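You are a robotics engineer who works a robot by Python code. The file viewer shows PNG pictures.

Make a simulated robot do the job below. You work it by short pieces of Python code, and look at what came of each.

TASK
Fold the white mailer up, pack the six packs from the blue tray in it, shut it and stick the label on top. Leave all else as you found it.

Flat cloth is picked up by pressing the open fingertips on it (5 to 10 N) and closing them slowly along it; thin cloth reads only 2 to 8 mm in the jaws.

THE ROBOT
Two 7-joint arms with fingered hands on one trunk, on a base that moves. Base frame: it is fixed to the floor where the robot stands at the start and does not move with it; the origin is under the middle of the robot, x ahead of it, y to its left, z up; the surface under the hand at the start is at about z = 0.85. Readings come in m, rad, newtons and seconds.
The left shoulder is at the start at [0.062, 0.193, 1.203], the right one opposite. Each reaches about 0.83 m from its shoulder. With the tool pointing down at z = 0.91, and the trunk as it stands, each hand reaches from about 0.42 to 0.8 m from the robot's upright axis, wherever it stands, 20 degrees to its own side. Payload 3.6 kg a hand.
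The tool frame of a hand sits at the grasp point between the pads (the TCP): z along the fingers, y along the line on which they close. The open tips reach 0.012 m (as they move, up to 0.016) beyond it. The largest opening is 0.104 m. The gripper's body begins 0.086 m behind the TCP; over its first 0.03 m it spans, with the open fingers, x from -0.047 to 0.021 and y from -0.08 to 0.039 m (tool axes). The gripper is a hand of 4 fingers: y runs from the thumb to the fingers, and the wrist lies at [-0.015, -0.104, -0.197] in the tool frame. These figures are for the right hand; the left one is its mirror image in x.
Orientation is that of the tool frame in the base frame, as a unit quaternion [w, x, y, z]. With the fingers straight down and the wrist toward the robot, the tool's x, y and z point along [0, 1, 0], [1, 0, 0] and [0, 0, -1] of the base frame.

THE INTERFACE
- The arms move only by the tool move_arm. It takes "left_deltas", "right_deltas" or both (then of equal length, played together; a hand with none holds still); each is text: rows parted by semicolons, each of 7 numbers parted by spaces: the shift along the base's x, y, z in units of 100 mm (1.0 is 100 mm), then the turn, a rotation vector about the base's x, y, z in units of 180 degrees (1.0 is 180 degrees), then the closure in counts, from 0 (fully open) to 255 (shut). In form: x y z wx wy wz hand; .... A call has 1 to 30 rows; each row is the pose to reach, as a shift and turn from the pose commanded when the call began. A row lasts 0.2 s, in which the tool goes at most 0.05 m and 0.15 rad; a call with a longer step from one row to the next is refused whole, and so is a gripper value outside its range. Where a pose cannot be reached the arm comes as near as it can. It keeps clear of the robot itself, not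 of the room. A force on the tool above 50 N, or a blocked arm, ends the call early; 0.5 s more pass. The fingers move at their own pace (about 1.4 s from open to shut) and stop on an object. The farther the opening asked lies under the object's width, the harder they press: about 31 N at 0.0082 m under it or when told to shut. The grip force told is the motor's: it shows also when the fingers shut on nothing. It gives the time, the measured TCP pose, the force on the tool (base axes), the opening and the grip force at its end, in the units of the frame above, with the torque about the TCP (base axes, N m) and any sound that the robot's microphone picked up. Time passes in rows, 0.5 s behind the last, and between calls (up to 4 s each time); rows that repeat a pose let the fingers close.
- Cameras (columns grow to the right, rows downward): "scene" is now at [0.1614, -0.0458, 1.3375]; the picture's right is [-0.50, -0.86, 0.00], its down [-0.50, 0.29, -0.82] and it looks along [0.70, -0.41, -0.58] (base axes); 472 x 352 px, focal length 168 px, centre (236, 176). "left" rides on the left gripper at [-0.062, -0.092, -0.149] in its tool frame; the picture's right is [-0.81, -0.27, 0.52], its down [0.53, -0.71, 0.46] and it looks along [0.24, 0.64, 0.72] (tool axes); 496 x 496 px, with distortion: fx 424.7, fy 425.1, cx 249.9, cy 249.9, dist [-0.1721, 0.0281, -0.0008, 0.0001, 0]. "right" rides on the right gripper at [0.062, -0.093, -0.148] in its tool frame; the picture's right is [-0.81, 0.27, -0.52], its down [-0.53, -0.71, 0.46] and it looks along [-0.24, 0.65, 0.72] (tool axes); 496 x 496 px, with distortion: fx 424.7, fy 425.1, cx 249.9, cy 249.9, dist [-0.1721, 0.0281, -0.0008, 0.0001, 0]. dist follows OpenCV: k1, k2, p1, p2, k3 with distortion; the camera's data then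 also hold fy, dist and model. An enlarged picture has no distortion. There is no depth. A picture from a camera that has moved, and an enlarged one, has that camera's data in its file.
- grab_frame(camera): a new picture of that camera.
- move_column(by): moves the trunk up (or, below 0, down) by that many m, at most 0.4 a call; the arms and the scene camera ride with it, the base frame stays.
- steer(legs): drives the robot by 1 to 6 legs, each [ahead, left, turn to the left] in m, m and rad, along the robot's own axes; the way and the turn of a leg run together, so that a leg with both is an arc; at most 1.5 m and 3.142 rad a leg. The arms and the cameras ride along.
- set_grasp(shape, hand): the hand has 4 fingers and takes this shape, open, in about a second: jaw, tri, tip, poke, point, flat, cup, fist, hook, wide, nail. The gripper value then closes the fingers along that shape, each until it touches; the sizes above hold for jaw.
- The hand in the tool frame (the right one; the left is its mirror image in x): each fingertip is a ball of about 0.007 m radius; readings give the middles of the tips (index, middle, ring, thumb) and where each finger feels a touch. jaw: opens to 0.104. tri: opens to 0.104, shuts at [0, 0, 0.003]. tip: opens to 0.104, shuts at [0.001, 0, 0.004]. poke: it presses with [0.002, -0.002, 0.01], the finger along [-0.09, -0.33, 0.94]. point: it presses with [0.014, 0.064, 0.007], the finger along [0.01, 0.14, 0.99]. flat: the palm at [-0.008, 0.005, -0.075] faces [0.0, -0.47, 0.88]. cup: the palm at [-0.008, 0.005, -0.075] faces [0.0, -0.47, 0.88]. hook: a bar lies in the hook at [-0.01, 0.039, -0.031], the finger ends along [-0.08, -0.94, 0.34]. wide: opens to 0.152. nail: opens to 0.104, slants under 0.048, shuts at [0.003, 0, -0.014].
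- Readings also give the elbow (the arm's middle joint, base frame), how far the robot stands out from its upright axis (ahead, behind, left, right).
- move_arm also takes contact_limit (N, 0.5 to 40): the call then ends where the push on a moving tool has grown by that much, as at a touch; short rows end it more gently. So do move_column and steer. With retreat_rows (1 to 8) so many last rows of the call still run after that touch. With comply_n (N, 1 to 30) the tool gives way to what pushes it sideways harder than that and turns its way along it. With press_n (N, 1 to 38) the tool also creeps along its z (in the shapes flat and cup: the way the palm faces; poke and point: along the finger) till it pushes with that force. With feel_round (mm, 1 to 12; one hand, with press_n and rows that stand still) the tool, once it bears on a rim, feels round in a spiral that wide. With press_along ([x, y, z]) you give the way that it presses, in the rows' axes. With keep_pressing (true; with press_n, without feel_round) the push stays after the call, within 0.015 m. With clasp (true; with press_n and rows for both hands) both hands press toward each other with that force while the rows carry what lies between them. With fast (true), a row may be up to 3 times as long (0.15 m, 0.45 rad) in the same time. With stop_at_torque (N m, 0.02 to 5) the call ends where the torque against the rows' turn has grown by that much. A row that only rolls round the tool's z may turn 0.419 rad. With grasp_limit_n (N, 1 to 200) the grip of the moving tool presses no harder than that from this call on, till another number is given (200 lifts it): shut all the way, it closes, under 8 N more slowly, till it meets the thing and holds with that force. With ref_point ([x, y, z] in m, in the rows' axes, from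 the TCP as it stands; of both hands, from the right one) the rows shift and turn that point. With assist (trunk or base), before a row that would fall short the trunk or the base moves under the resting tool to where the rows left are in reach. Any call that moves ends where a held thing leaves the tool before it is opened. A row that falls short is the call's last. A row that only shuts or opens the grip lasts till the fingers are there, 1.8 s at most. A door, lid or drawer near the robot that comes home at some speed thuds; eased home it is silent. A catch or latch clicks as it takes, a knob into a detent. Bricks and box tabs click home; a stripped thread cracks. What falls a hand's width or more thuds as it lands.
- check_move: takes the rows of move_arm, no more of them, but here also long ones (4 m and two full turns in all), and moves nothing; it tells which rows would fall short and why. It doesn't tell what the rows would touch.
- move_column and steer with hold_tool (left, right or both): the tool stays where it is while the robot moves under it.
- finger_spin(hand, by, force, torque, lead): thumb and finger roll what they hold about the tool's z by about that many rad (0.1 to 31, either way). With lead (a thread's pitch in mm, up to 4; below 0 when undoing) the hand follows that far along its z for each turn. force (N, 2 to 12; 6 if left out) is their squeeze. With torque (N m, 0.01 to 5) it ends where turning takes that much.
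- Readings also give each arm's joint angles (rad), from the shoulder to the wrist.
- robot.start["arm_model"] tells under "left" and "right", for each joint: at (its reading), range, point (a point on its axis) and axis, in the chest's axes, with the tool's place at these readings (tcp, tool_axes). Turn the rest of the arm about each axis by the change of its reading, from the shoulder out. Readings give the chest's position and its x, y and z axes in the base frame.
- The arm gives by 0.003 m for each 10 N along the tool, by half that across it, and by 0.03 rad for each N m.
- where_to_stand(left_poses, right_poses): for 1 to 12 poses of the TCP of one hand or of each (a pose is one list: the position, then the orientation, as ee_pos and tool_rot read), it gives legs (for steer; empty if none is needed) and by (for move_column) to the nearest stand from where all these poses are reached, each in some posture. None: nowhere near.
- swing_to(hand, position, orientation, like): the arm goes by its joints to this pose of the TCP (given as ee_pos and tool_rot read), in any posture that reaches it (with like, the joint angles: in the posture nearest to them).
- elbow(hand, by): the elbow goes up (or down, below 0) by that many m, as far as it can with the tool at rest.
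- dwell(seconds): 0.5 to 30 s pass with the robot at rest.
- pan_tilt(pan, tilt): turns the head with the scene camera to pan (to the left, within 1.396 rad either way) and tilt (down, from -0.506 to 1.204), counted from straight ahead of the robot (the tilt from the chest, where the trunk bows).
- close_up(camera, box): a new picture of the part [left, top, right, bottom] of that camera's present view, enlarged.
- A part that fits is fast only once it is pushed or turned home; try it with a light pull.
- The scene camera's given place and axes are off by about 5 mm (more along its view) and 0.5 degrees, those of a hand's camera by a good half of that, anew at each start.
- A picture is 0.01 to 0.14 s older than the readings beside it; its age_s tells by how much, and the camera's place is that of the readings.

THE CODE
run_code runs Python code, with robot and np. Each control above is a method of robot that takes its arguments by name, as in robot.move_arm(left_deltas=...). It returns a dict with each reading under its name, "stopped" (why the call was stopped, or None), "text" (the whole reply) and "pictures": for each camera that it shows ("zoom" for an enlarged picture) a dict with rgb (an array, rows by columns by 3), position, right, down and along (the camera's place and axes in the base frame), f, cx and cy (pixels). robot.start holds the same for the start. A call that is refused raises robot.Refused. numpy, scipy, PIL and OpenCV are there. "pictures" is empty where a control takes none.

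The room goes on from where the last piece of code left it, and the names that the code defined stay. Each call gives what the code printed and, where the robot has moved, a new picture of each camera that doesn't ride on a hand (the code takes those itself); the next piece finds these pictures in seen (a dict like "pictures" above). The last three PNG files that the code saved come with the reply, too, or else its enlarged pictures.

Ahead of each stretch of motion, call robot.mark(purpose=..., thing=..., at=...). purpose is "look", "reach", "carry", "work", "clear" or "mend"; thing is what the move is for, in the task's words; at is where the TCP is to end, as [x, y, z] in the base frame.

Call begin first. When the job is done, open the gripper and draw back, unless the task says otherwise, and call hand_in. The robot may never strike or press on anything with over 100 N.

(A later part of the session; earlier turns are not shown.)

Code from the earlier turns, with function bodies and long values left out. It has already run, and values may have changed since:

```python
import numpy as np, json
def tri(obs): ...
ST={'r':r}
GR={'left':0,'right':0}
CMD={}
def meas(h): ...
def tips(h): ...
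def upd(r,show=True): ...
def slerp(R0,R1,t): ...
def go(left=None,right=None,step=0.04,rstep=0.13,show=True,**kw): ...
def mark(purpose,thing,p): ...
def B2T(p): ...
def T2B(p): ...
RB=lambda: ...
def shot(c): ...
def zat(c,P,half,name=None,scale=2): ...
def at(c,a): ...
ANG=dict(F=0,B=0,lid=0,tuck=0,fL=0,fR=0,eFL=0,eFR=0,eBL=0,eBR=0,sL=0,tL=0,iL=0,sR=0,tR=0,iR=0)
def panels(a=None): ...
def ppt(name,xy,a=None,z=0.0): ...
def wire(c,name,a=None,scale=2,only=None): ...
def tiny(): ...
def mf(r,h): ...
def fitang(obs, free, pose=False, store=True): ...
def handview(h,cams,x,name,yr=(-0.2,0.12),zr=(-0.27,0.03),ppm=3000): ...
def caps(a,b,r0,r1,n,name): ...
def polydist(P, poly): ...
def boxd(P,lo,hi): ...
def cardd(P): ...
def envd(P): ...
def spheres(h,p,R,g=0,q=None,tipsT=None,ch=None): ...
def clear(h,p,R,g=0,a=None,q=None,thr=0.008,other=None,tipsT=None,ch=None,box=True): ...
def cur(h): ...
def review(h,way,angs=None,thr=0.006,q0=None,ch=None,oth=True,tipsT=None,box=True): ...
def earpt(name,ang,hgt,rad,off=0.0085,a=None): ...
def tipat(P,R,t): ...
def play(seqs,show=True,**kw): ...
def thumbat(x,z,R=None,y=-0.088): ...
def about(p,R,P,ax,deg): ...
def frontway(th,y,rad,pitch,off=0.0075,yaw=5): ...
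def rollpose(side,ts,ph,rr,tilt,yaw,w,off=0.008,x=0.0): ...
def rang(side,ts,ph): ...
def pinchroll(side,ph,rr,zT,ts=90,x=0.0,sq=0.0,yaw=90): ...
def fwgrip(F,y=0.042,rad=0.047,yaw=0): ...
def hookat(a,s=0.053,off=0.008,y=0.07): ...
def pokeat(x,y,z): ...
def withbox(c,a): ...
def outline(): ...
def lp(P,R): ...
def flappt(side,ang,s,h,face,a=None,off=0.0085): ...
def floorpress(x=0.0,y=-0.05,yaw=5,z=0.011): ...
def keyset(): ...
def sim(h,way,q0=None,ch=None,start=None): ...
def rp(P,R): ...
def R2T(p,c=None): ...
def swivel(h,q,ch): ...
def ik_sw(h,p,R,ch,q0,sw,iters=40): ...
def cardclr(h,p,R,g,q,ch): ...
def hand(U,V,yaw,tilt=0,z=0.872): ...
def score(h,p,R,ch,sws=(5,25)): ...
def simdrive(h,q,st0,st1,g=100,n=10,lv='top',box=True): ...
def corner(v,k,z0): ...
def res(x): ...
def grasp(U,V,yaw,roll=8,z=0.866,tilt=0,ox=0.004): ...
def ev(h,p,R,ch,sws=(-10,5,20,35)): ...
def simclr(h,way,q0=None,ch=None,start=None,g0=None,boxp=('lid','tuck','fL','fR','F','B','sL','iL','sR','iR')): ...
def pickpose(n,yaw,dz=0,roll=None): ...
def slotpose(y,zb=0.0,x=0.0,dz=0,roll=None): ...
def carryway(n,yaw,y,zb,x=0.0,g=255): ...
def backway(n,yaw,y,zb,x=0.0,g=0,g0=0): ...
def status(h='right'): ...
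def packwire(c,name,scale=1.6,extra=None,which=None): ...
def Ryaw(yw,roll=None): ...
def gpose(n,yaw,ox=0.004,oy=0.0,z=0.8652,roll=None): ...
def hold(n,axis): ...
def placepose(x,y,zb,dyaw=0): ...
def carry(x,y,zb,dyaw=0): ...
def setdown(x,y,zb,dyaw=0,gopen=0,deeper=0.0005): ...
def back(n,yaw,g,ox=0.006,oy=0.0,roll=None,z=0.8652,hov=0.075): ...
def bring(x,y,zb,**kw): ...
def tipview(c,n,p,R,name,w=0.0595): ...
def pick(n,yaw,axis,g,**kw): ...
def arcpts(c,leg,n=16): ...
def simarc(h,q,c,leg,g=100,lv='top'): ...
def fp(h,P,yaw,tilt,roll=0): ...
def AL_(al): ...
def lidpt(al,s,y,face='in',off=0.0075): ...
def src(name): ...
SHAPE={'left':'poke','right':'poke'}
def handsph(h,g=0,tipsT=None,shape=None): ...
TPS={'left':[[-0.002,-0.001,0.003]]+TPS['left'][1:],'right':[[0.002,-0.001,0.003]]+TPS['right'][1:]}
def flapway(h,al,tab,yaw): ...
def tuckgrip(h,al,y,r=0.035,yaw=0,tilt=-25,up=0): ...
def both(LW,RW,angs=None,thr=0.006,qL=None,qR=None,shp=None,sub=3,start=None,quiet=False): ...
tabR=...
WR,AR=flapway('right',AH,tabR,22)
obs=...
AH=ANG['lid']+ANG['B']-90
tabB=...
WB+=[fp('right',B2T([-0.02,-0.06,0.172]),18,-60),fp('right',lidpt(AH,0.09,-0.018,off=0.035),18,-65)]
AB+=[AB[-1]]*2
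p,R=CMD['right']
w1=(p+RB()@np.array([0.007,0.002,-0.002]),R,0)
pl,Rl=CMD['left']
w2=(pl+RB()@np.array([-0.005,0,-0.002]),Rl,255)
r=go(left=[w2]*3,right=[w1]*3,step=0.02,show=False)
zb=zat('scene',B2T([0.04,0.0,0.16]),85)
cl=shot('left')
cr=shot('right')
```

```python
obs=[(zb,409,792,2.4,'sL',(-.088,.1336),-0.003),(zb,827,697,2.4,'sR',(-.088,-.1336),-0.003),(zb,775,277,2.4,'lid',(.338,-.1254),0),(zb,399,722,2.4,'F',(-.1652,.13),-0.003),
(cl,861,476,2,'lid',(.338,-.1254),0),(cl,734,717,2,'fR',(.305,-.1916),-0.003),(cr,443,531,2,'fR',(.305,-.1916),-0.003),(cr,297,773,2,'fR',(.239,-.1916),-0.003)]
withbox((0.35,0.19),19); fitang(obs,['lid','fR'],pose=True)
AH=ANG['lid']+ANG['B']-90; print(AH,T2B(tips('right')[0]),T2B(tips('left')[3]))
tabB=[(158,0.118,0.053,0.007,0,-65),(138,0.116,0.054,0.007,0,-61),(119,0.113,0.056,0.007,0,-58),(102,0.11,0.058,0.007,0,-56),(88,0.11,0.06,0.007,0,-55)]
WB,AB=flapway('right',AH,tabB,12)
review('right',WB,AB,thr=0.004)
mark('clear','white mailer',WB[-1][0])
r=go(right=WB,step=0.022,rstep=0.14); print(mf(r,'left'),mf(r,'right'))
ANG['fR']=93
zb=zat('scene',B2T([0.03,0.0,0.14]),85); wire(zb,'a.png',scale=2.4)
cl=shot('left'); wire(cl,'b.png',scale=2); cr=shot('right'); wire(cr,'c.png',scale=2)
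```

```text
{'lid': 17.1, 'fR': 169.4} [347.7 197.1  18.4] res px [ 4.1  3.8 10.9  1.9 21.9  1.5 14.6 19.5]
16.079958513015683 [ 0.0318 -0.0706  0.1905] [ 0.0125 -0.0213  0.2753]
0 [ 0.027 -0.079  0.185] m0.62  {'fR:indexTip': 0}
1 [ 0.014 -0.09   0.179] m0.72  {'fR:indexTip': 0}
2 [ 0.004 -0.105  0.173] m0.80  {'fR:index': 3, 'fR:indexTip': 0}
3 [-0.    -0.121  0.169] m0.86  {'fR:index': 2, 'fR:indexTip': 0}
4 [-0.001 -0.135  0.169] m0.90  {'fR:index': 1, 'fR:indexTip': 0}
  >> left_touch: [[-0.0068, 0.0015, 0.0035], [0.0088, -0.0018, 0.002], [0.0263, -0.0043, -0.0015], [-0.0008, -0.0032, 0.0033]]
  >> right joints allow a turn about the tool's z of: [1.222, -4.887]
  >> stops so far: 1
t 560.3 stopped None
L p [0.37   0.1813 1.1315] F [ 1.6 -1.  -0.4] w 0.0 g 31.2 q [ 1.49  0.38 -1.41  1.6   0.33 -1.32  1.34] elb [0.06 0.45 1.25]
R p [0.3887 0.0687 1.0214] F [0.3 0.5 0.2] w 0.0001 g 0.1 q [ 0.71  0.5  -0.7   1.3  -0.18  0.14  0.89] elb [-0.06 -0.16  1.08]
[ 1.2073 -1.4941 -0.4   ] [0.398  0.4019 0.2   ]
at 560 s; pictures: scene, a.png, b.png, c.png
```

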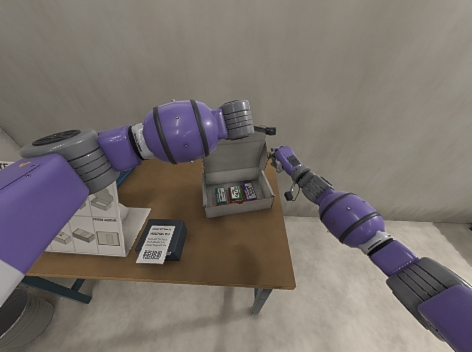

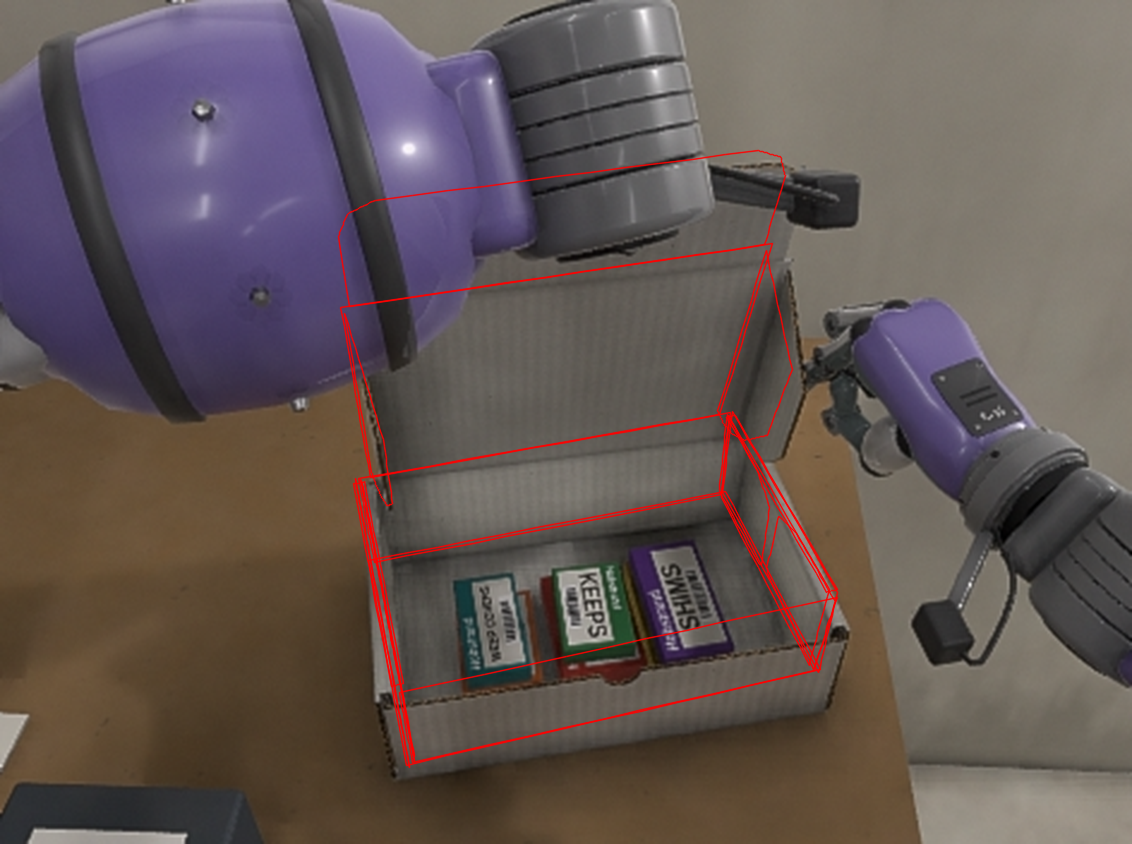

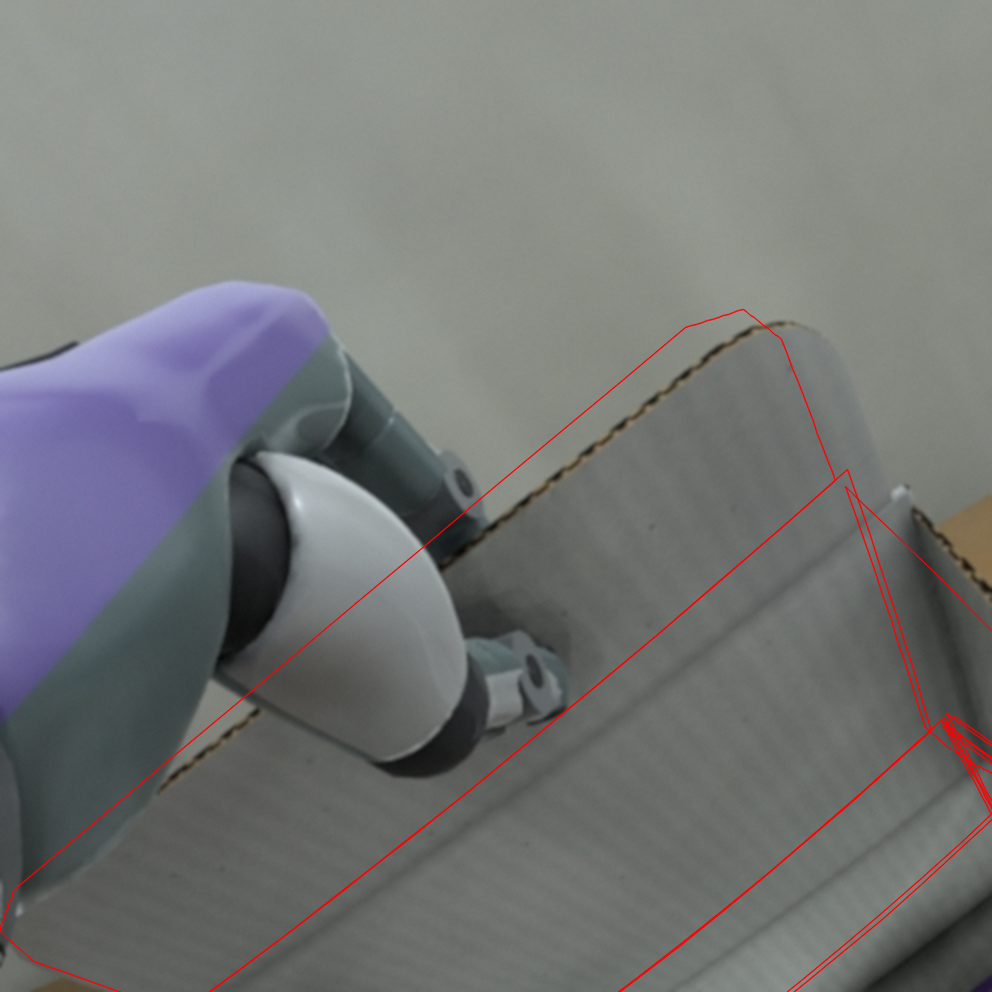

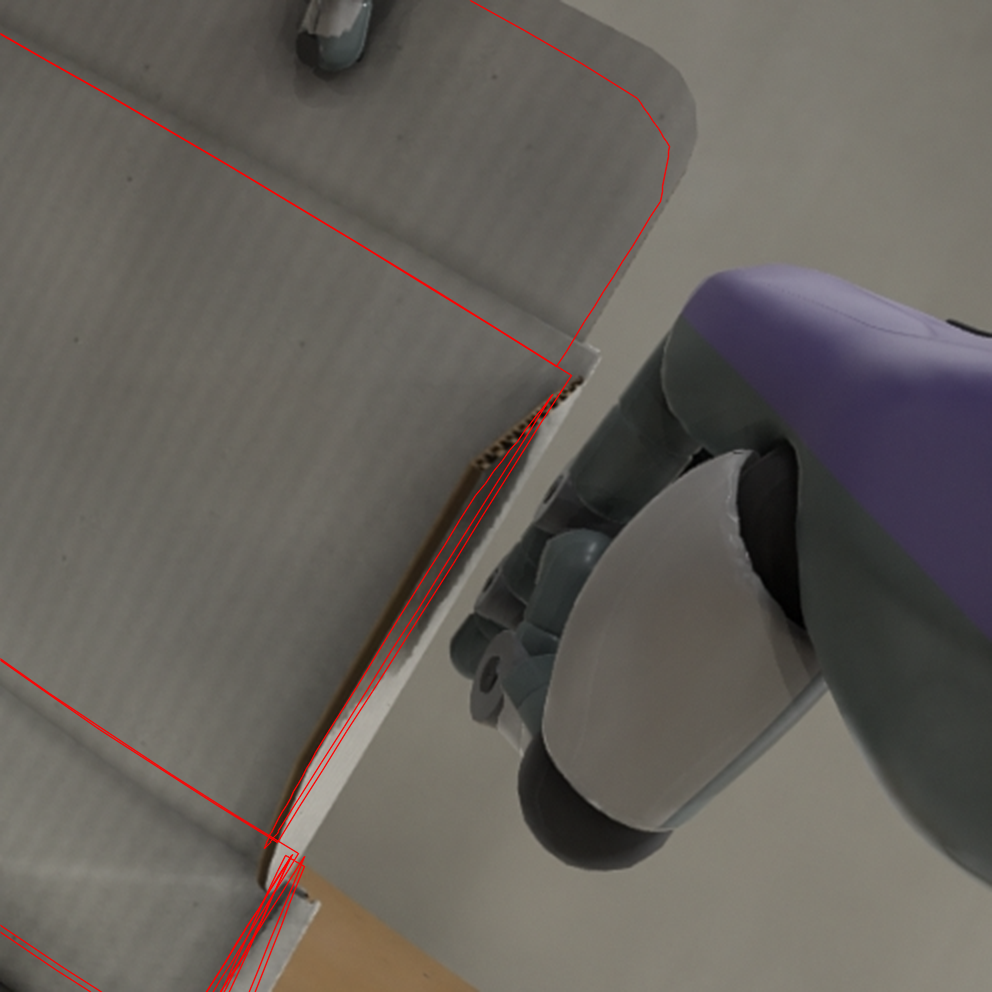

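```python
obs=[(zb,394,778,2.4,'sL',(-.088,.1336),-0.003),(zb,830,710,2.4,'sR',(-.088,-.1336),-0.003),(zb,790,260,2.4,'lid',(.338,-.1254),0),(zb,381,707,2.4,'F',(-.1652,.13),-0.003),(zb,802,393,2.4,'fR',(.305,-.1916),0),(zb,781,459,2.4,'fR',(.239,-.1916),0),
(cl,902,492,2,'lid',(.338,-.1254),0),(cr,597,349,2,'lid',(.338,-.1254),0),(cr,472,463,2,'fR',(.305,-.1916),0),(cr,308,742,2,'fR',(.239,-.1916),0),(cr,319,905,2,'sR',(.088,-.2135),-0.003)]
withbox((0.335,0.19),13.5); ANG['fR']=97; fitang(obs,['lid','fR'],pose=True)
AH=ANG['lid']+ANG['B']-90; print(AH,T2B(tips('right')[0]),T2B(tips('left')[3]))
M=panels()['lid'][0]; print('thumb in lid frame',(T2B(tips('left')[3])-M[:3,3])@M[:3,:3]-[.335,0,0])
wire(zb,'a.png',scale=2.4); wire(cl,'b.png',scale=2); wire(cr,'c.png',scale=2)
```

```text
{'lid': 15.8, 'fR': 91.7} [332.3 195.7  13.8] res px [ 5.5  6.3  2.8  0.7  2.1  1.7 18.   6.6  1.7 22.  13.2]
14.760107842001531 [ 0.0272 -0.1339  0.1671] [ 0.0273 -0.0236  0.2739]
thumb in lid frame [ 0.0362 -0.0236  0.0072]
at 560 s; pictures: a.png, b.png, c.png
```

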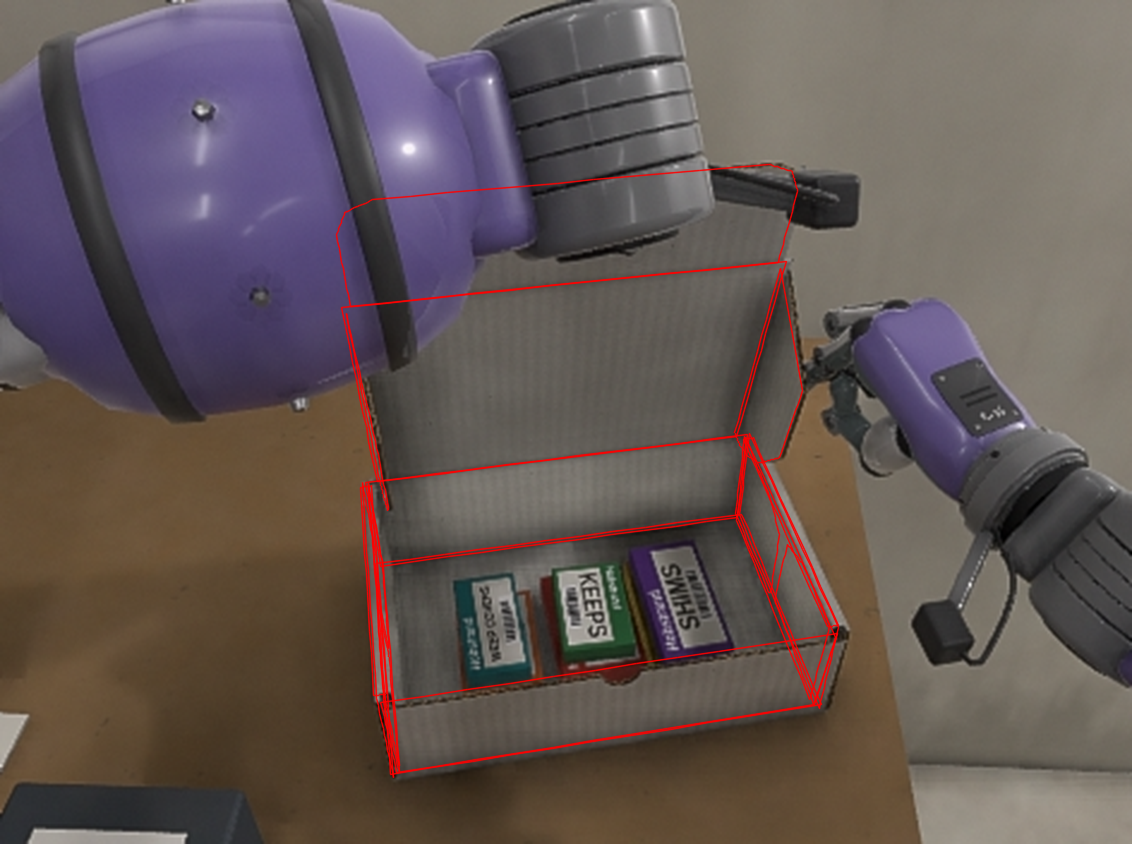

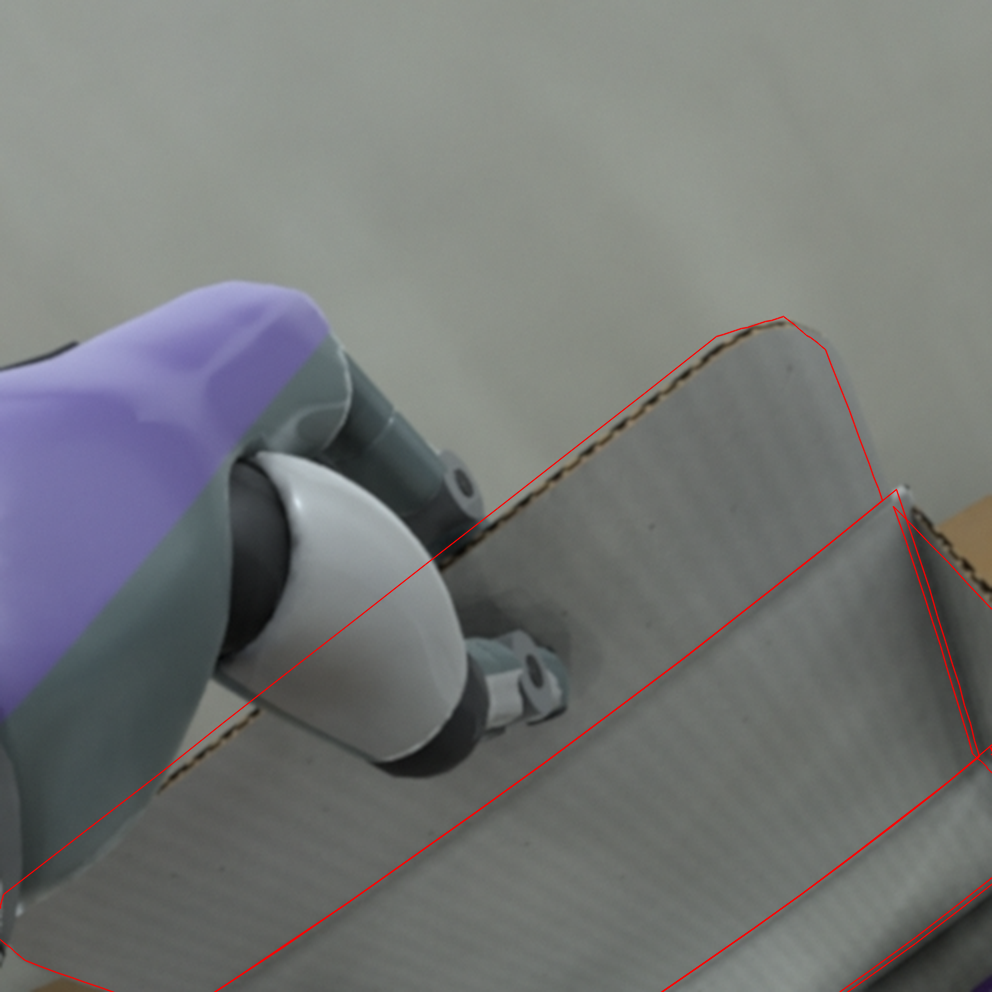

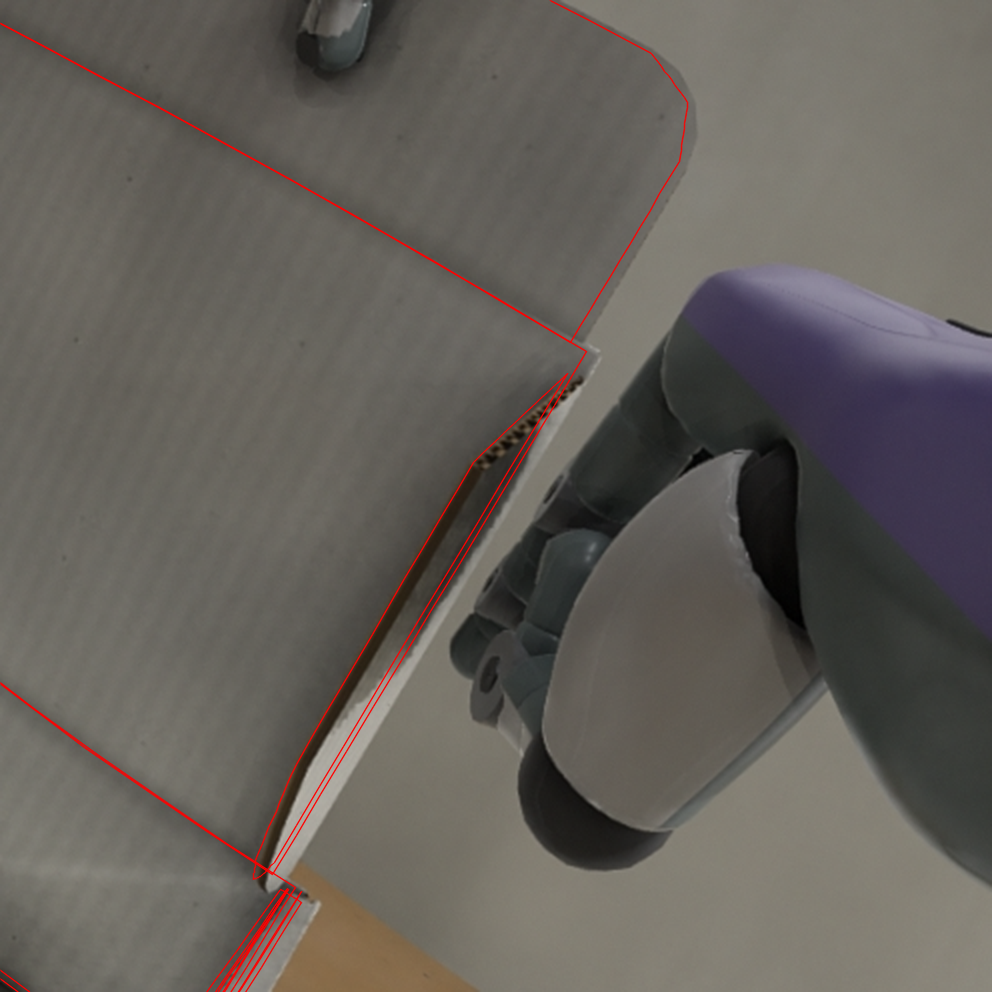

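```python
ANG['fL']=94
def tuckpt(al,th,r,y=0,off=0.007): return ppt('tuck',(.335+r,y),{**AL_(al),'tuck':th},-0.003-off)
def AT(al,th): return {**AL_(al),'tuck':th}
AS=10
l0,lR=CMD['left']; e=RB()@panels()['lid'][0][:3,0]
Lpre=fp('left',tuckpt(AS,0,0.10,0,0.011),-20,-17)
LW=[(l0+e*0.025,lR,100),(l0+e*0.052,slerp(lR,Lpre[1],0.4),100),(Lpre[0],Lpre[1],100)]
RW=[fp('right',B2T([-0.04,-0.138,0.168]),14,-58),fp('right',B2T([-0.035,-0.06,0.168]),16,-63),fp('right',lidpt(AH,0.09,-0.012,off=0.025),18,-66)]
qL,qR=both(LW,RW)
SHAPE['left']='poke'
Bs=fp('right',lidpt(AS,0.088,-0.012),18,-66)
T1=[(AS,0,0.082,0.012,-17),(AS,0,0.061,0.0115,-15),(AS,3,0.061,0.007,-15),(AS,15,0.06,0.007,-16),(AS,30,0.059,0.007,-18),(AS,45,0.057,0.007,-21),(AS,58,0.055,0.007,-24),(AS,70,0.054,0.007,-27)]
LA=[fp('left',tuckpt(a,t,r_,0,o),-20,tl) for a,t,r_,o,tl in T1]; AA=[AT(a,t) for a,t,*_ in T1]
print('T1'); qL,qR=both(LA,[Bs]*len(LA),AA,qL=qL,qR=qR,start=(LW[-1],RW[-1]),sub=1,thr=0.012)
T2=[(AS+1,78,0.054,0.007,-29),(AS+2,86,0.054,0.007,-31),(AS+3,92,0.054,0.007,-32),(AS+4,98,0.054,0.007,-34),(AS+6,102,0.054,0.007,-35)]
LB2=[fp('left',tuckpt(a,t,r_,0,o),-20,tl) for a,t,r_,o,tl in T2]; AB2=[AT(a,t) for a,t,*_ in T2]
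RB2=[fp('right',B2T(p),y,t) for p,y,t in(([0.035,-0.014,0.15],18,-66),([-0.005,-0.025,0.15],20,-64),([-0.05,-0.05,0.152],24,-60),([-0.085,-0.11,0.165],28,-52),([-0.085,-0.18,0.2],30,-42))]
print('T2'); qL,qR=both(LB2,RB2,AB2,qL=qL,qR=qR,start=(LA[-1],Bs),sub=3,thr=0.012)
T3=[(24,100,0.054,0.007,-39),(32,98,0.054,0.007,-43),(40,96,0.054,0.007,-47),(48,94,0.054,0.007,-50),(55,94,0.054,0.007,-53)]
LB3=[fp('left',tuckpt(a,t,r_,0,o),-22,tl) for a,t,r_,o,tl in T3]; AB3=[AT(a,t) for a,t,*_ in T3]
RB3=[fp('right',B2T(p),y,t) for p,y,t in(([-0.04,-0.2,0.23],32,-30),([0.02,-0.18,0.25],35,-20),([0.055,-0.11,0.24],38,-12),([0.065,-0.05,0.19],40,-10))]+[fp('right',lidpt(55,0.05,-0.02,'out',0.012),40,-10)]
print('T3'); qL,qR=both(LB3,RB3,AB3,qL=qL,qR=qR,start=(LB2[-1],RB2[-1]),sub=3,thr=0.012)
T4=[(60,103,0.054,0.007,-55),(66,103,0.054,0.007,-57),(70,103,0.054,0.007,-58)]
LB4=[fp('left',tuckpt(a,t,r_,0,o),-22,tl) for a,t,r_,o,tl in T4]; AB4=[AT(a,t) for a,t,*_ in T4]
RB4=[fp('right',lidpt(a,0.05,-0.02,'out',0.007),40,-10) for a,*_ in T4]
print('T4'); qL,qR=both(LB4,RB4,AB4,qL=qL,qR=qR,start=(LB3[-1],RB3[-1]),sub=1,thr=0.012); print(qL.round(2),qR.round(2))
SHAPE['left']='jaw'; tiny()
```

```text
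0 L [ 0.028 -0.022  0.303] m0.65 {} | R [-0.041 -0.14   0.17 ] m0.91 {} 
1 L [ 0.021 -0.022  0.329] m0.65 {} | R [-0.037 -0.063  0.17 ] m0.72 {} 
2 L [0.054 0.002 0.348] m0.70 {} | R [ 0.038 -0.015  0.159] m0.47 {} 
T1
0 L [0.058 0.002 0.33 ] m0.82 {'tuck:indexTip': 8} | R [ 0.062 -0.015  0.164] m0.43 {'lid:index': 8, 'lid:indexTip': 0} 
1 L [0.062 0.002 0.31 ] m0.83 {'tuck:index': 8, 'tuck:indexTip': 4, 'tuck:middle': 12, 'tuck:thumb': 6} | R [ 0.062 -0.015  0.164] m0.43 {'lid:index': 8, 'lid:indexTip': 0} 
2 L [0.054 0.002 0.309] m0.82 {'tuck:index': 4, 'tuck:indexTip': 0, 'tuck:middle': 12, 'tuck:thumb': 9} | R [ 0.062 -0.015  0.164] m0.43 {'lid:index': 8, 'lid:indexTip': 0} 
3 L [0.042 0.002 0.305] m0.80 {'tuck:index': 6, 'tuck:indexTip': 0, 'tuck:thumb': 9} | R [ 0.062 -0.015  0.164] m0.43 {'lid:index': 8, 'lid:indexTip': 0} 
4 L [0.028 0.002 0.298] m0.79 {'tuck:index': 9, 'tuck:indexTip': 0, 'tuck:thumb': 9} | R [ 0.062 -0.015  0.164] m0.43 {'lid:index': 8, 'lid:indexTip': 0} 
5 L [0.017 0.002 0.287] m0.79 {'tuck:index': 11, 'tuck:indexTip': 0, 'tuck:thumb': 9} | R [ 0.062 -0.015  0.164] m0.43 {'lid:index': 8, 'lid:indexTip': 0} 
6 L [0.011 0.002 0.276] m0.74 {'tuck:indexTip': 0, 'tuck:thumb': 10} | R [ 0.062 -0.015  0.164] m0.43 {'lid:index': 8, 'lid:indexTip': 0} 
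7 L [0.007 0.002 0.265] m0.70 {'tuck:indexTip': 0, 'tuck:thumb': 12, 'other:indexTip': 29} | R [ 0.062 -0.015  0.164] m0.43 {'lid:index': 8, 'lid:indexTip': 0} 
T2
0 L [0.002 0.002 0.256] m0.68 {'tuck:indexTip': 0} | R [ 0.033 -0.017  0.152] m0.45 {'lid:indexTip': 9} 
1 L [-0.002  0.002  0.247] m0.66 {'tuck:indexTip': 0} | R [-0.006 -0.028  0.152] m0.52 {} 
2 L [-0.004  0.002  0.24 ] m0.65 {'tuck:indexTip': 0} | R [-0.051 -0.053  0.154] m0.70 {} 
3 L [-0.006  0.002  0.232] m0.65 {'tuck:indexTip': 0} | R [-0.086 -0.113  0.168] m0.81 {} 
4 L [-0.011  0.002  0.225] m0.64 {'tuck:indexTip': 0} | R [-0.085 -0.182  0.203] m0.80 {} 
T3
0 L [-0.031  0.002  0.212] m0.58 {'tuck:indexTip': 0} | R [-0.039 -0.202  0.233] m0.64 {} 
1 L [-0.049  0.002  0.196] m0.56 {'tuck:indexTip': 0} | R [ 0.021 -0.182  0.253] m0.42 {} 
2 L [-0.065  0.002  0.177] m0.56 {'tuck:indexTip': 0, 'tuck:index': 12} | R [ 0.057 -0.111  0.243] m0.31 {} 
3 L [-0.079  0.002  0.156] m0.58 {'tuck:index': 12, 'tuck:indexTip': 0} | R [ 0.067 -0.051  0.193] m0.31 {} 
4 L [-0.087  0.003  0.135] m0.63 {'tuck:index': 11, 'tuck:indexTip': 0} | R [ 0.057 -0.021  0.12 ] m0.31 {'lid:indexTip': 5, 'lid:thumb': 12} 
T4
0 L [-0.084  0.003  0.115] m0.74 {'tuck:index': 10, 'tuck:indexTip': 0} | R [ 0.051 -0.021  0.112] m0.33 {'lid:indexTip': 0, 'lid:thumb': 9} 
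1 L [-0.087  0.003  0.097] m0.73 {'F:indexTip': 12, 'tuck:index': 9, 'tuck:indexTip': 0} | R [ 0.048 -0.021  0.108] m0.33 {'lid:indexTip': 0} 
2 L [-0.088  0.003  0.085] m0.73 {'disp:forearm': 28, 'label:forearm': 30, 'F:index': 9, 'F:indexTip': 1, 'tuck:index': 9, 'tuck:indexTip': 0} | R [ 0.046 -0.021  0.105] m0.33 {'lid:indexTip': 0} 
[ 0.85  0.46 -1.68  1.59 -1.06 -1.28  2.02] [ 1.61  0.11 -2.24  0.72 -0.27  0.42  2.07]
at 560 s; pictures: none.png
```

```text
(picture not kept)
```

```python
mark('clear','white mailer',LW[1][0])
r=go(left=[(l0,lR,100)],show=False); print(r['left_width'])
mark('reach','white mailer',Lpre[0])
r=go(left=LW,right=RW,step=0.04,show=False)
if not r.get('bad'):
    r=upd(robot.set_grasp(shape='poke',hand='left'),True); GR['left']=0; SHAPE['left']='poke'
zb=zat('scene',B2T([0.03,0.0,0.14]),85); wire(zb,'a.png',scale=2.4)
cl=shot('left'); wire(cl,'b.png',scale=2); cr=shot('right'); wire(cr,'c.png',scale=2)
```

```text
0.0622
  >> stops so far: 1
t 565.7 stopped None
L p [0.3856 0.2072 1.2021] F [-0.6 -0.1  0.1] w 0.0001 g 0.0 q [ 1.63  0.44 -1.3   1.49  0.72 -1.22  0.96] elb [0.06 0.47 1.3 ]
R p [0.3719 0.1899 1.0127] F [ 0.7 -0.4 -0.6] w 0.0001 g 0.0 q [ 0.57  0.07 -0.43  1.16 -0.37  0.33  0.62] elb [-0.08 -0.04  1.04]
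at 566 s; pictures: scene, a.png, b.png, c.png
```

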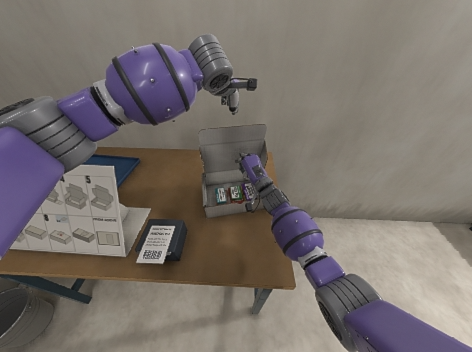

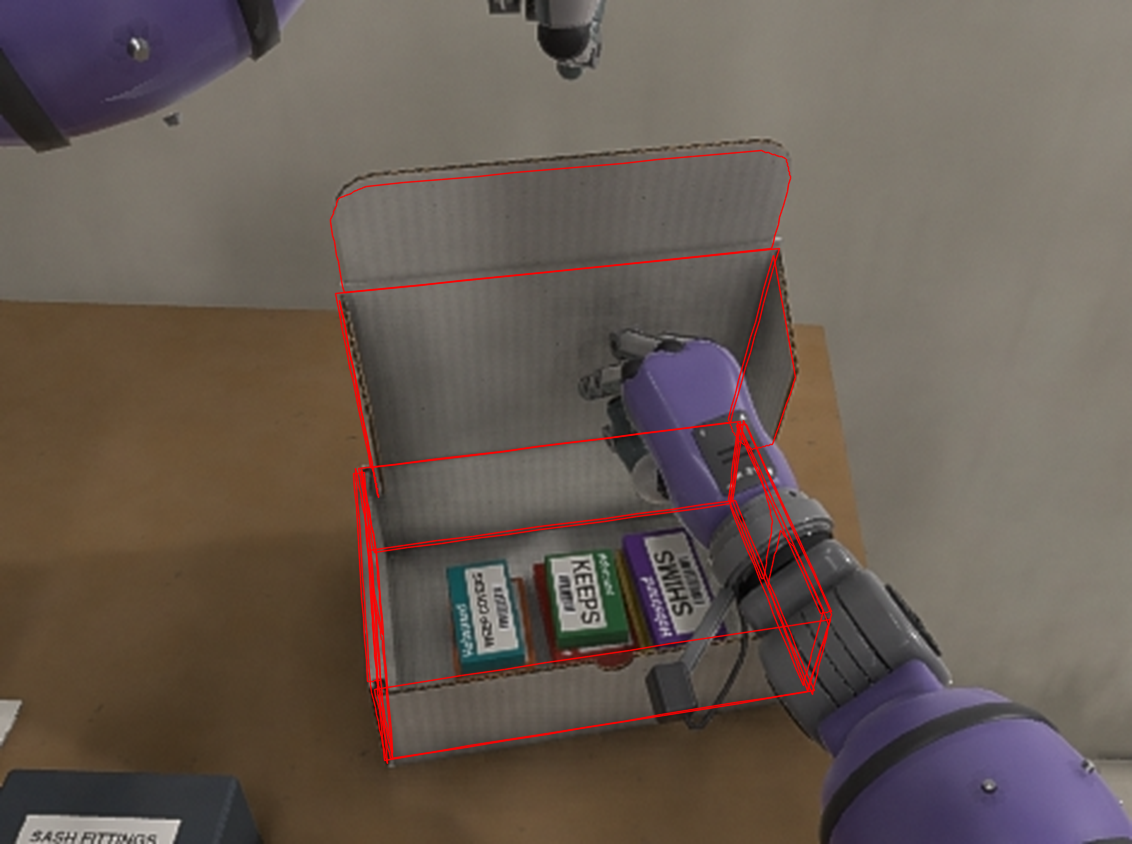

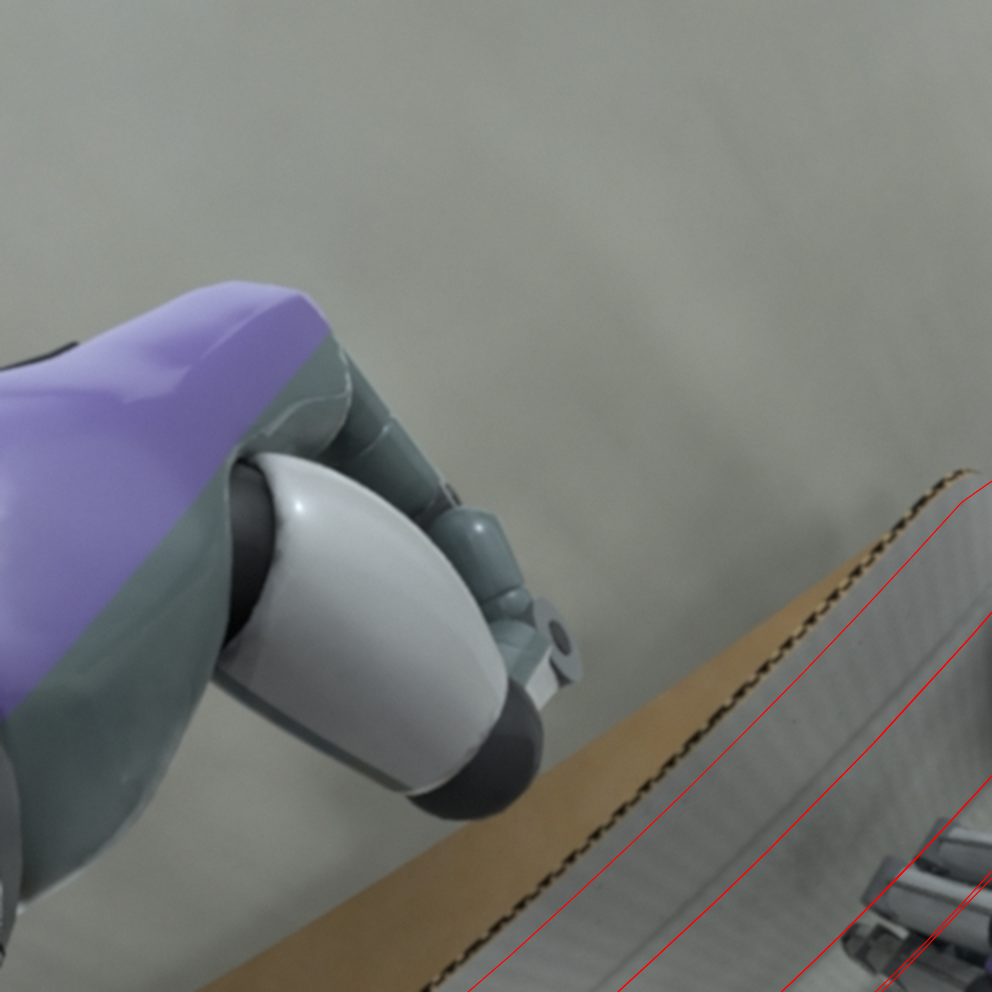

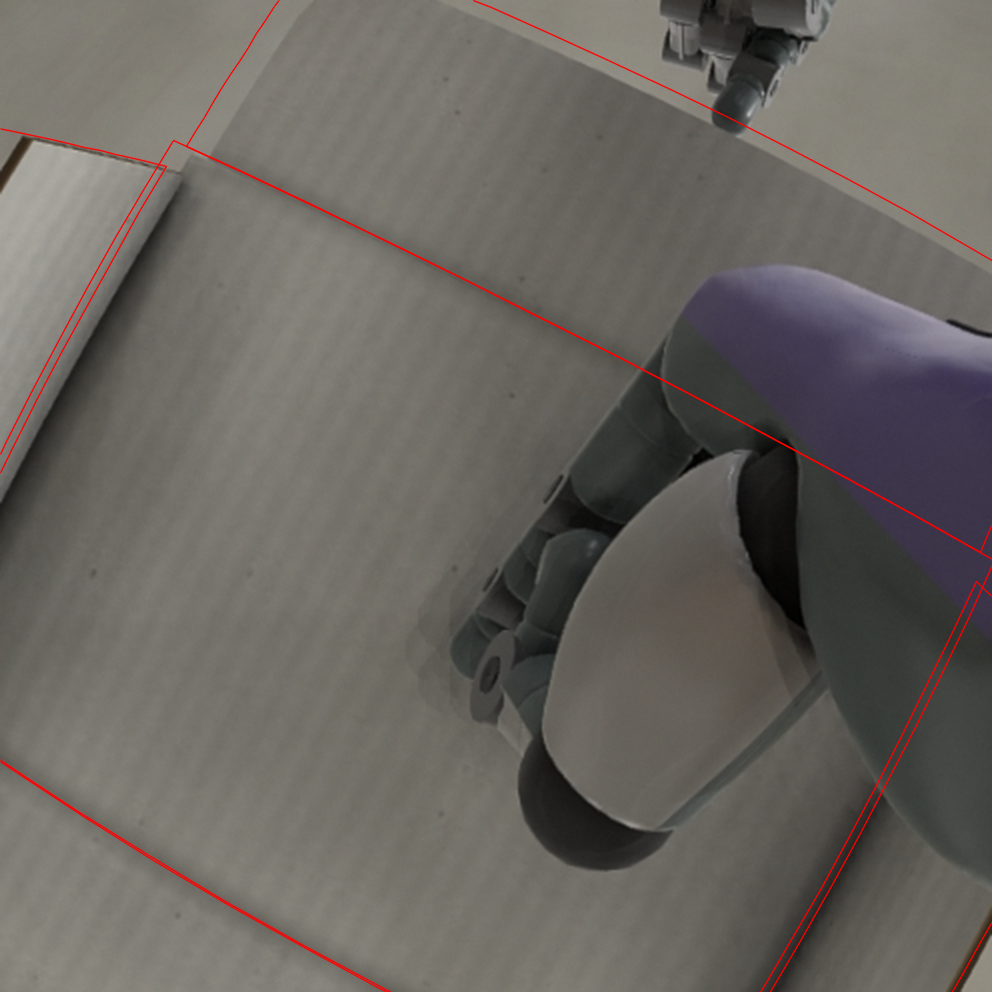

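```python
print(ST['r']['left_fingertips'],ST['r'].get('left_touch'))
obs=[(zb,391,766,2.4,'sL',(-.088,.1336),-0.003),(zb,780,239,2.4,'lid',(.338,-.1254),0),(zb,341,284,2.4,'lid',(.338,.1254),0),(zb,378,692,2.4,'F',(-.1652,.13),-0.003),(zb,798,368,2.4,'fR',(.305,-.1916),0),(zb,778,438,2.4,'fR',(.239,-.1916),0),
(cr,189,155,2,'lid',(.338,.1254),0),(cr,32,138,2,'fL',(.305,.1916),0),(zb,565,158,2.4,'tuck',(.4074,0),0)]
fitang(obs,['lid','fR','fL','tuck'],pose=True)
AH=ANG['lid']+ANG['B']-90; print(AH,T2B(tips('left')[0]))
wire(cl,'b.png',scale=2); wire(cr,'c.png',scale=2)
z2=zat('scene',meas('left')[0]+[-0.02,0,0.02],22,'a.png',2)
```

```text
[[-0.0024, 0.0043, 0.0037], [0.009, -0.0035, -0.0415], [0.0251, -0.0075, -0.0507], [-0.012, -0.0008, -0.037]] None
{'lid': 13.6, 'fR': 92.0, 'fL': 95.5, 'tuck': 1.5} [332.7 192.7  13.4] res px [ 5.   8.6  6.8  1.1  1.   1.2 10.9  0.4  7.7]
12.529969741158268 [ 0.0589 -0.0022  0.3468]
at 566 s; pictures: b.png, c.png, a.png
```

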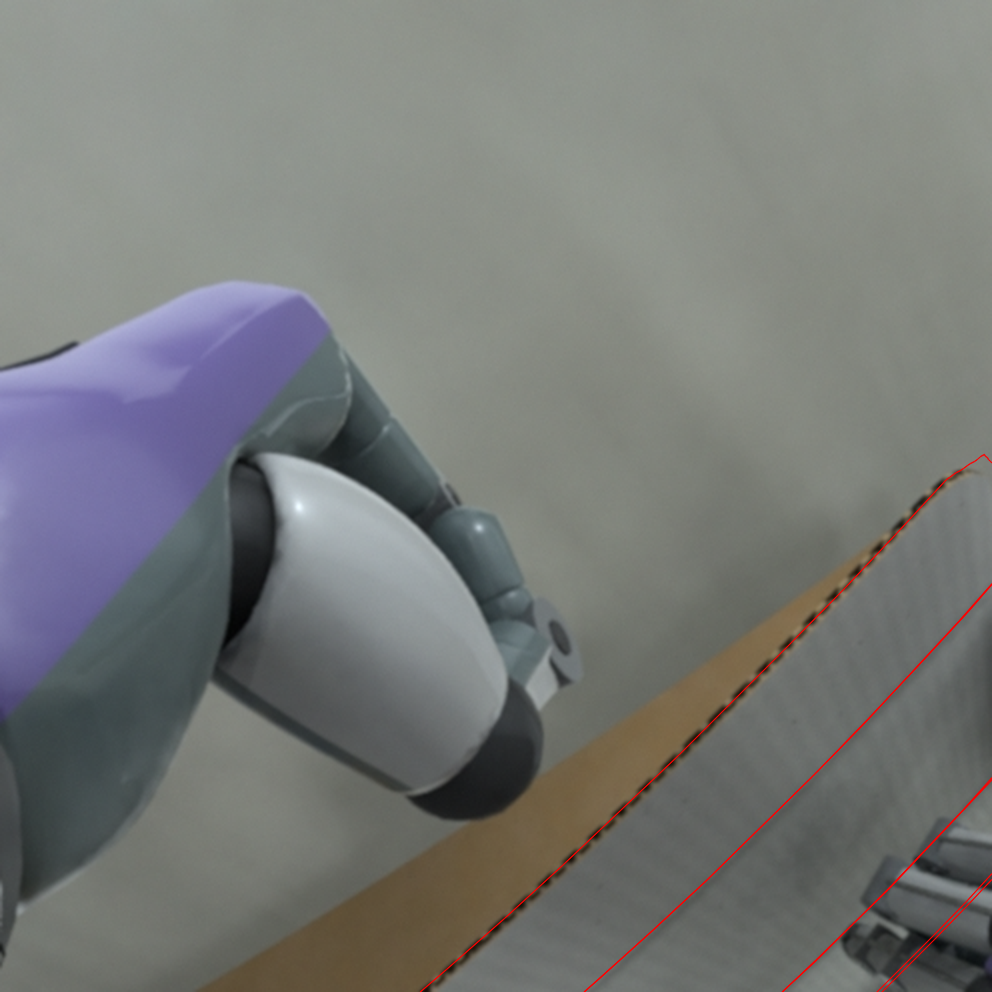

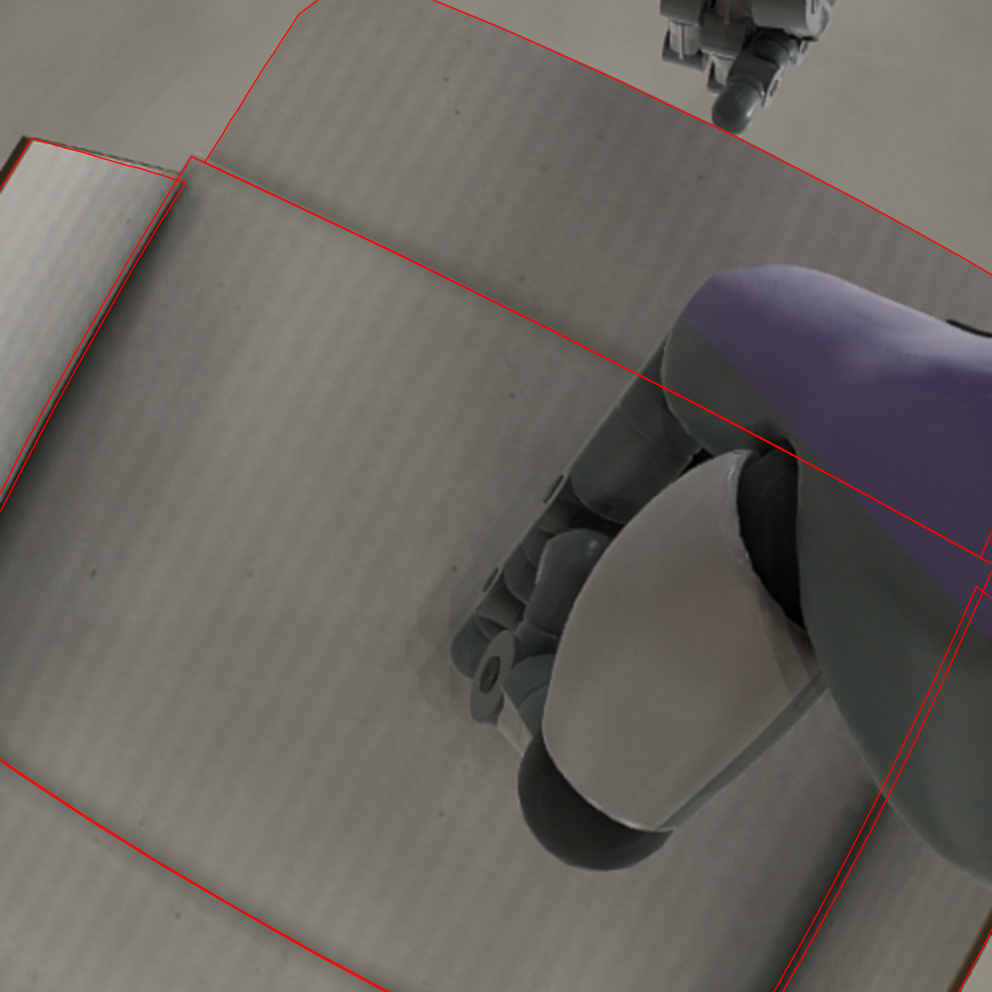

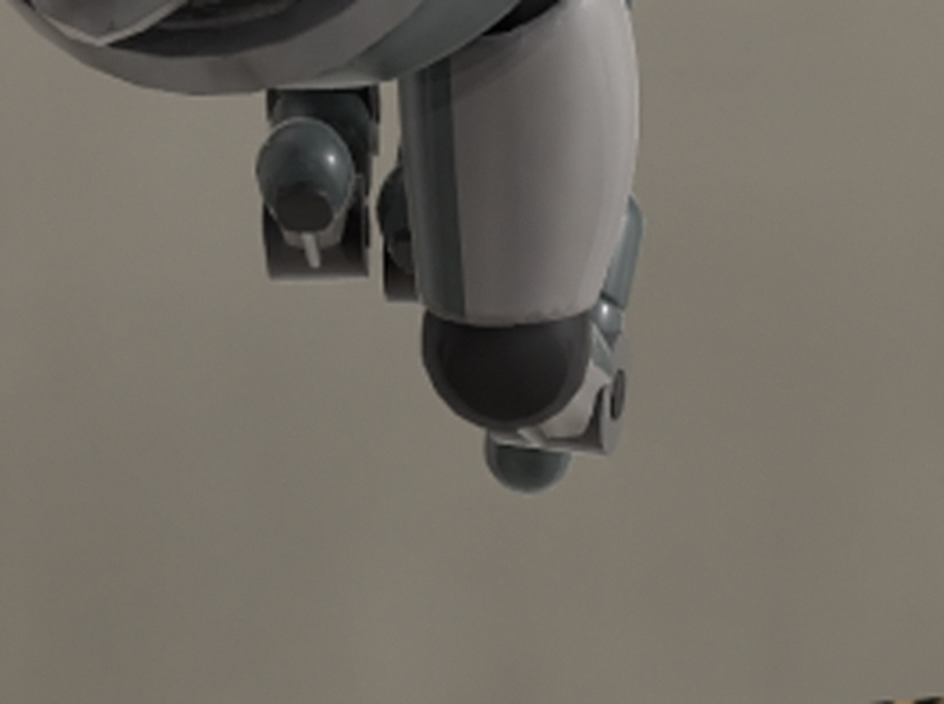

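```python
X,e_=tri([(cl,560,637,2),(z2,617,395,2)]); p,R=meas('left'); print('IP disc',((X-p)@R).round(4),e_)
TPS['left'][0]=[-0.002,0.003,0.0035]
AS=11
Bs=fp('right',lidpt(AS,0.088,-0.01,off=0.008),18,-66)
T1=[(AS,1,0.081,0.012,-13),(AS,1,0.0615,0.0115,-10),(AS,4,0.0615,0.007,-10),(AS,16,0.0605,0.007,-12),(AS,30,0.059,0.007,-15),(AS,44,0.0575,0.007,-19),(AS,57,0.056,0.007,-23),(AS,70,0.0545,0.007,-27)]
LA=[fp('left',tuckpt(a,t,r_,0,o),-20,tl) for a,t,r_,o,tl in T1]; AA=[AT(a,t) for a,t,*_ in T1]
r0=CMD['right']; RA=[((r0[0]+Bs[0])/2,Bs[1],0)]+[Bs]*(len(LA)-1)
both(LA,RA,AA,sub=1,thr=0.008)
mark('work','white mailer',LA[-1][0])
r=go(left=LA+[LA[-1]]*2,right=RA+[Bs]*2,step=0.016,rstep=0.1); print(mf(r,'left'),mf(r,'right'),r['left_fingertips'][0])
ANG.update(AT(AS,70))
zb=zat('scene',B2T([0.03,0.0,0.14]),85); wire(zb,'a.png',scale=2.4)
cl=shot('left'); wire(cl,'b.png',scale=2); cr=shot('right'); wire(cr,'c.png',scale=2)
```

```text
IP disc [-0.0221 -0.0218 -0.0295] [0.0007, 0.0007]
0 L [0.049 0.003 0.328] m0.78 {'tuck:indexTip': 5} | R [ 0.049 -0.012  0.162] m0.45 {} 
1 L [0.053 0.003 0.309] m0.79 {'tuck:index': 6, 'tuck:indexTip': 1} | R [ 0.06  -0.013  0.164] m0.43 {'lid:index': 8, 'lid:indexTip': 1} 
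2 L [0.045 0.003 0.308] m0.77 {'tuck:index': 2, 'tuck:indexTip': -4} | R [ 0.06  -0.013  0.164] m0.43 {'lid:index': 8, 'lid:indexTip': 1} 
3 L [0.033 0.003 0.304] m0.76 {'tuck:index': 4, 'tuck:indexTip': -4} | R [ 0.06  -0.013  0.164] m0.43 {'lid:index': 8, 'lid:indexTip': 1} 
4 L [0.021 0.003 0.296] m0.76 {'tuck:index': 6, 'tuck:indexTip': -3} | R [ 0.06  -0.013  0.164] m0.43 {'lid:index': 8, 'lid:indexTip': 1} 
5 L [0.01  0.003 0.286] m0.77 {'tuck:indexTip': -3} | R [ 0.06  -0.013  0.164] m0.43 {'lid:index': 8, 'lid:indexTip': 1} 
6 L [0.004 0.003 0.275] m0.73 {'tuck:indexTip': -2} | R [ 0.06  -0.013  0.164] m0.43 {'lid:index': 8, 'lid:indexTip': 1} 
7 L [-0.     0.003  0.262] m0.68 {'tuck:indexTip': -2, 'other:indexTip': 26} | R [ 0.06  -0.013  0.164] m0.43 {'lid:index': 8, 'lid:indexTip': 1} 
  >> left_mean force: [2.46, -0.23, 3.27]
  >> left_touch: [[-0.0039, -0.0025, 0.0039], -, -, -]
  >> right_mean force: [-2.88, -0.07, -3.78]
  >> right_touch: [-, [-0.0108, 0.0404, -0.0264], -, -]
  >> left joints allow a turn about the tool's z of: [0.873, -2.269]
  >> right joints allow a turn about the tool's z of: [0.524, -2.967]
  >> stops so far: 1
t 568.3 stopped None
L p [0.3305 0.1955 1.1176] F [1.6 1.  3. ] w 0.0001 g 0.1 q [ 1.4   0.55 -1.4   1.84  0.26 -1.22  1.31] elb [0.03 0.49 1.23]
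R p [0.3951 0.1932 1.0168] F [-1.8 -1.2 -4. ] w 0.0001 g 0.1 q [ 0.64  0.03 -0.41  1.03 -0.36  0.36  0.6 ] elb [-0.06 -0.03  1.05]
[ 2.4707 -0.0014  3.27  ] [-2.8612 -0.3362 -3.78  ] [-0.0019, 0.001, 0.0032]
at 568 s; pictures: scene, a.png, b.png, c.png
```

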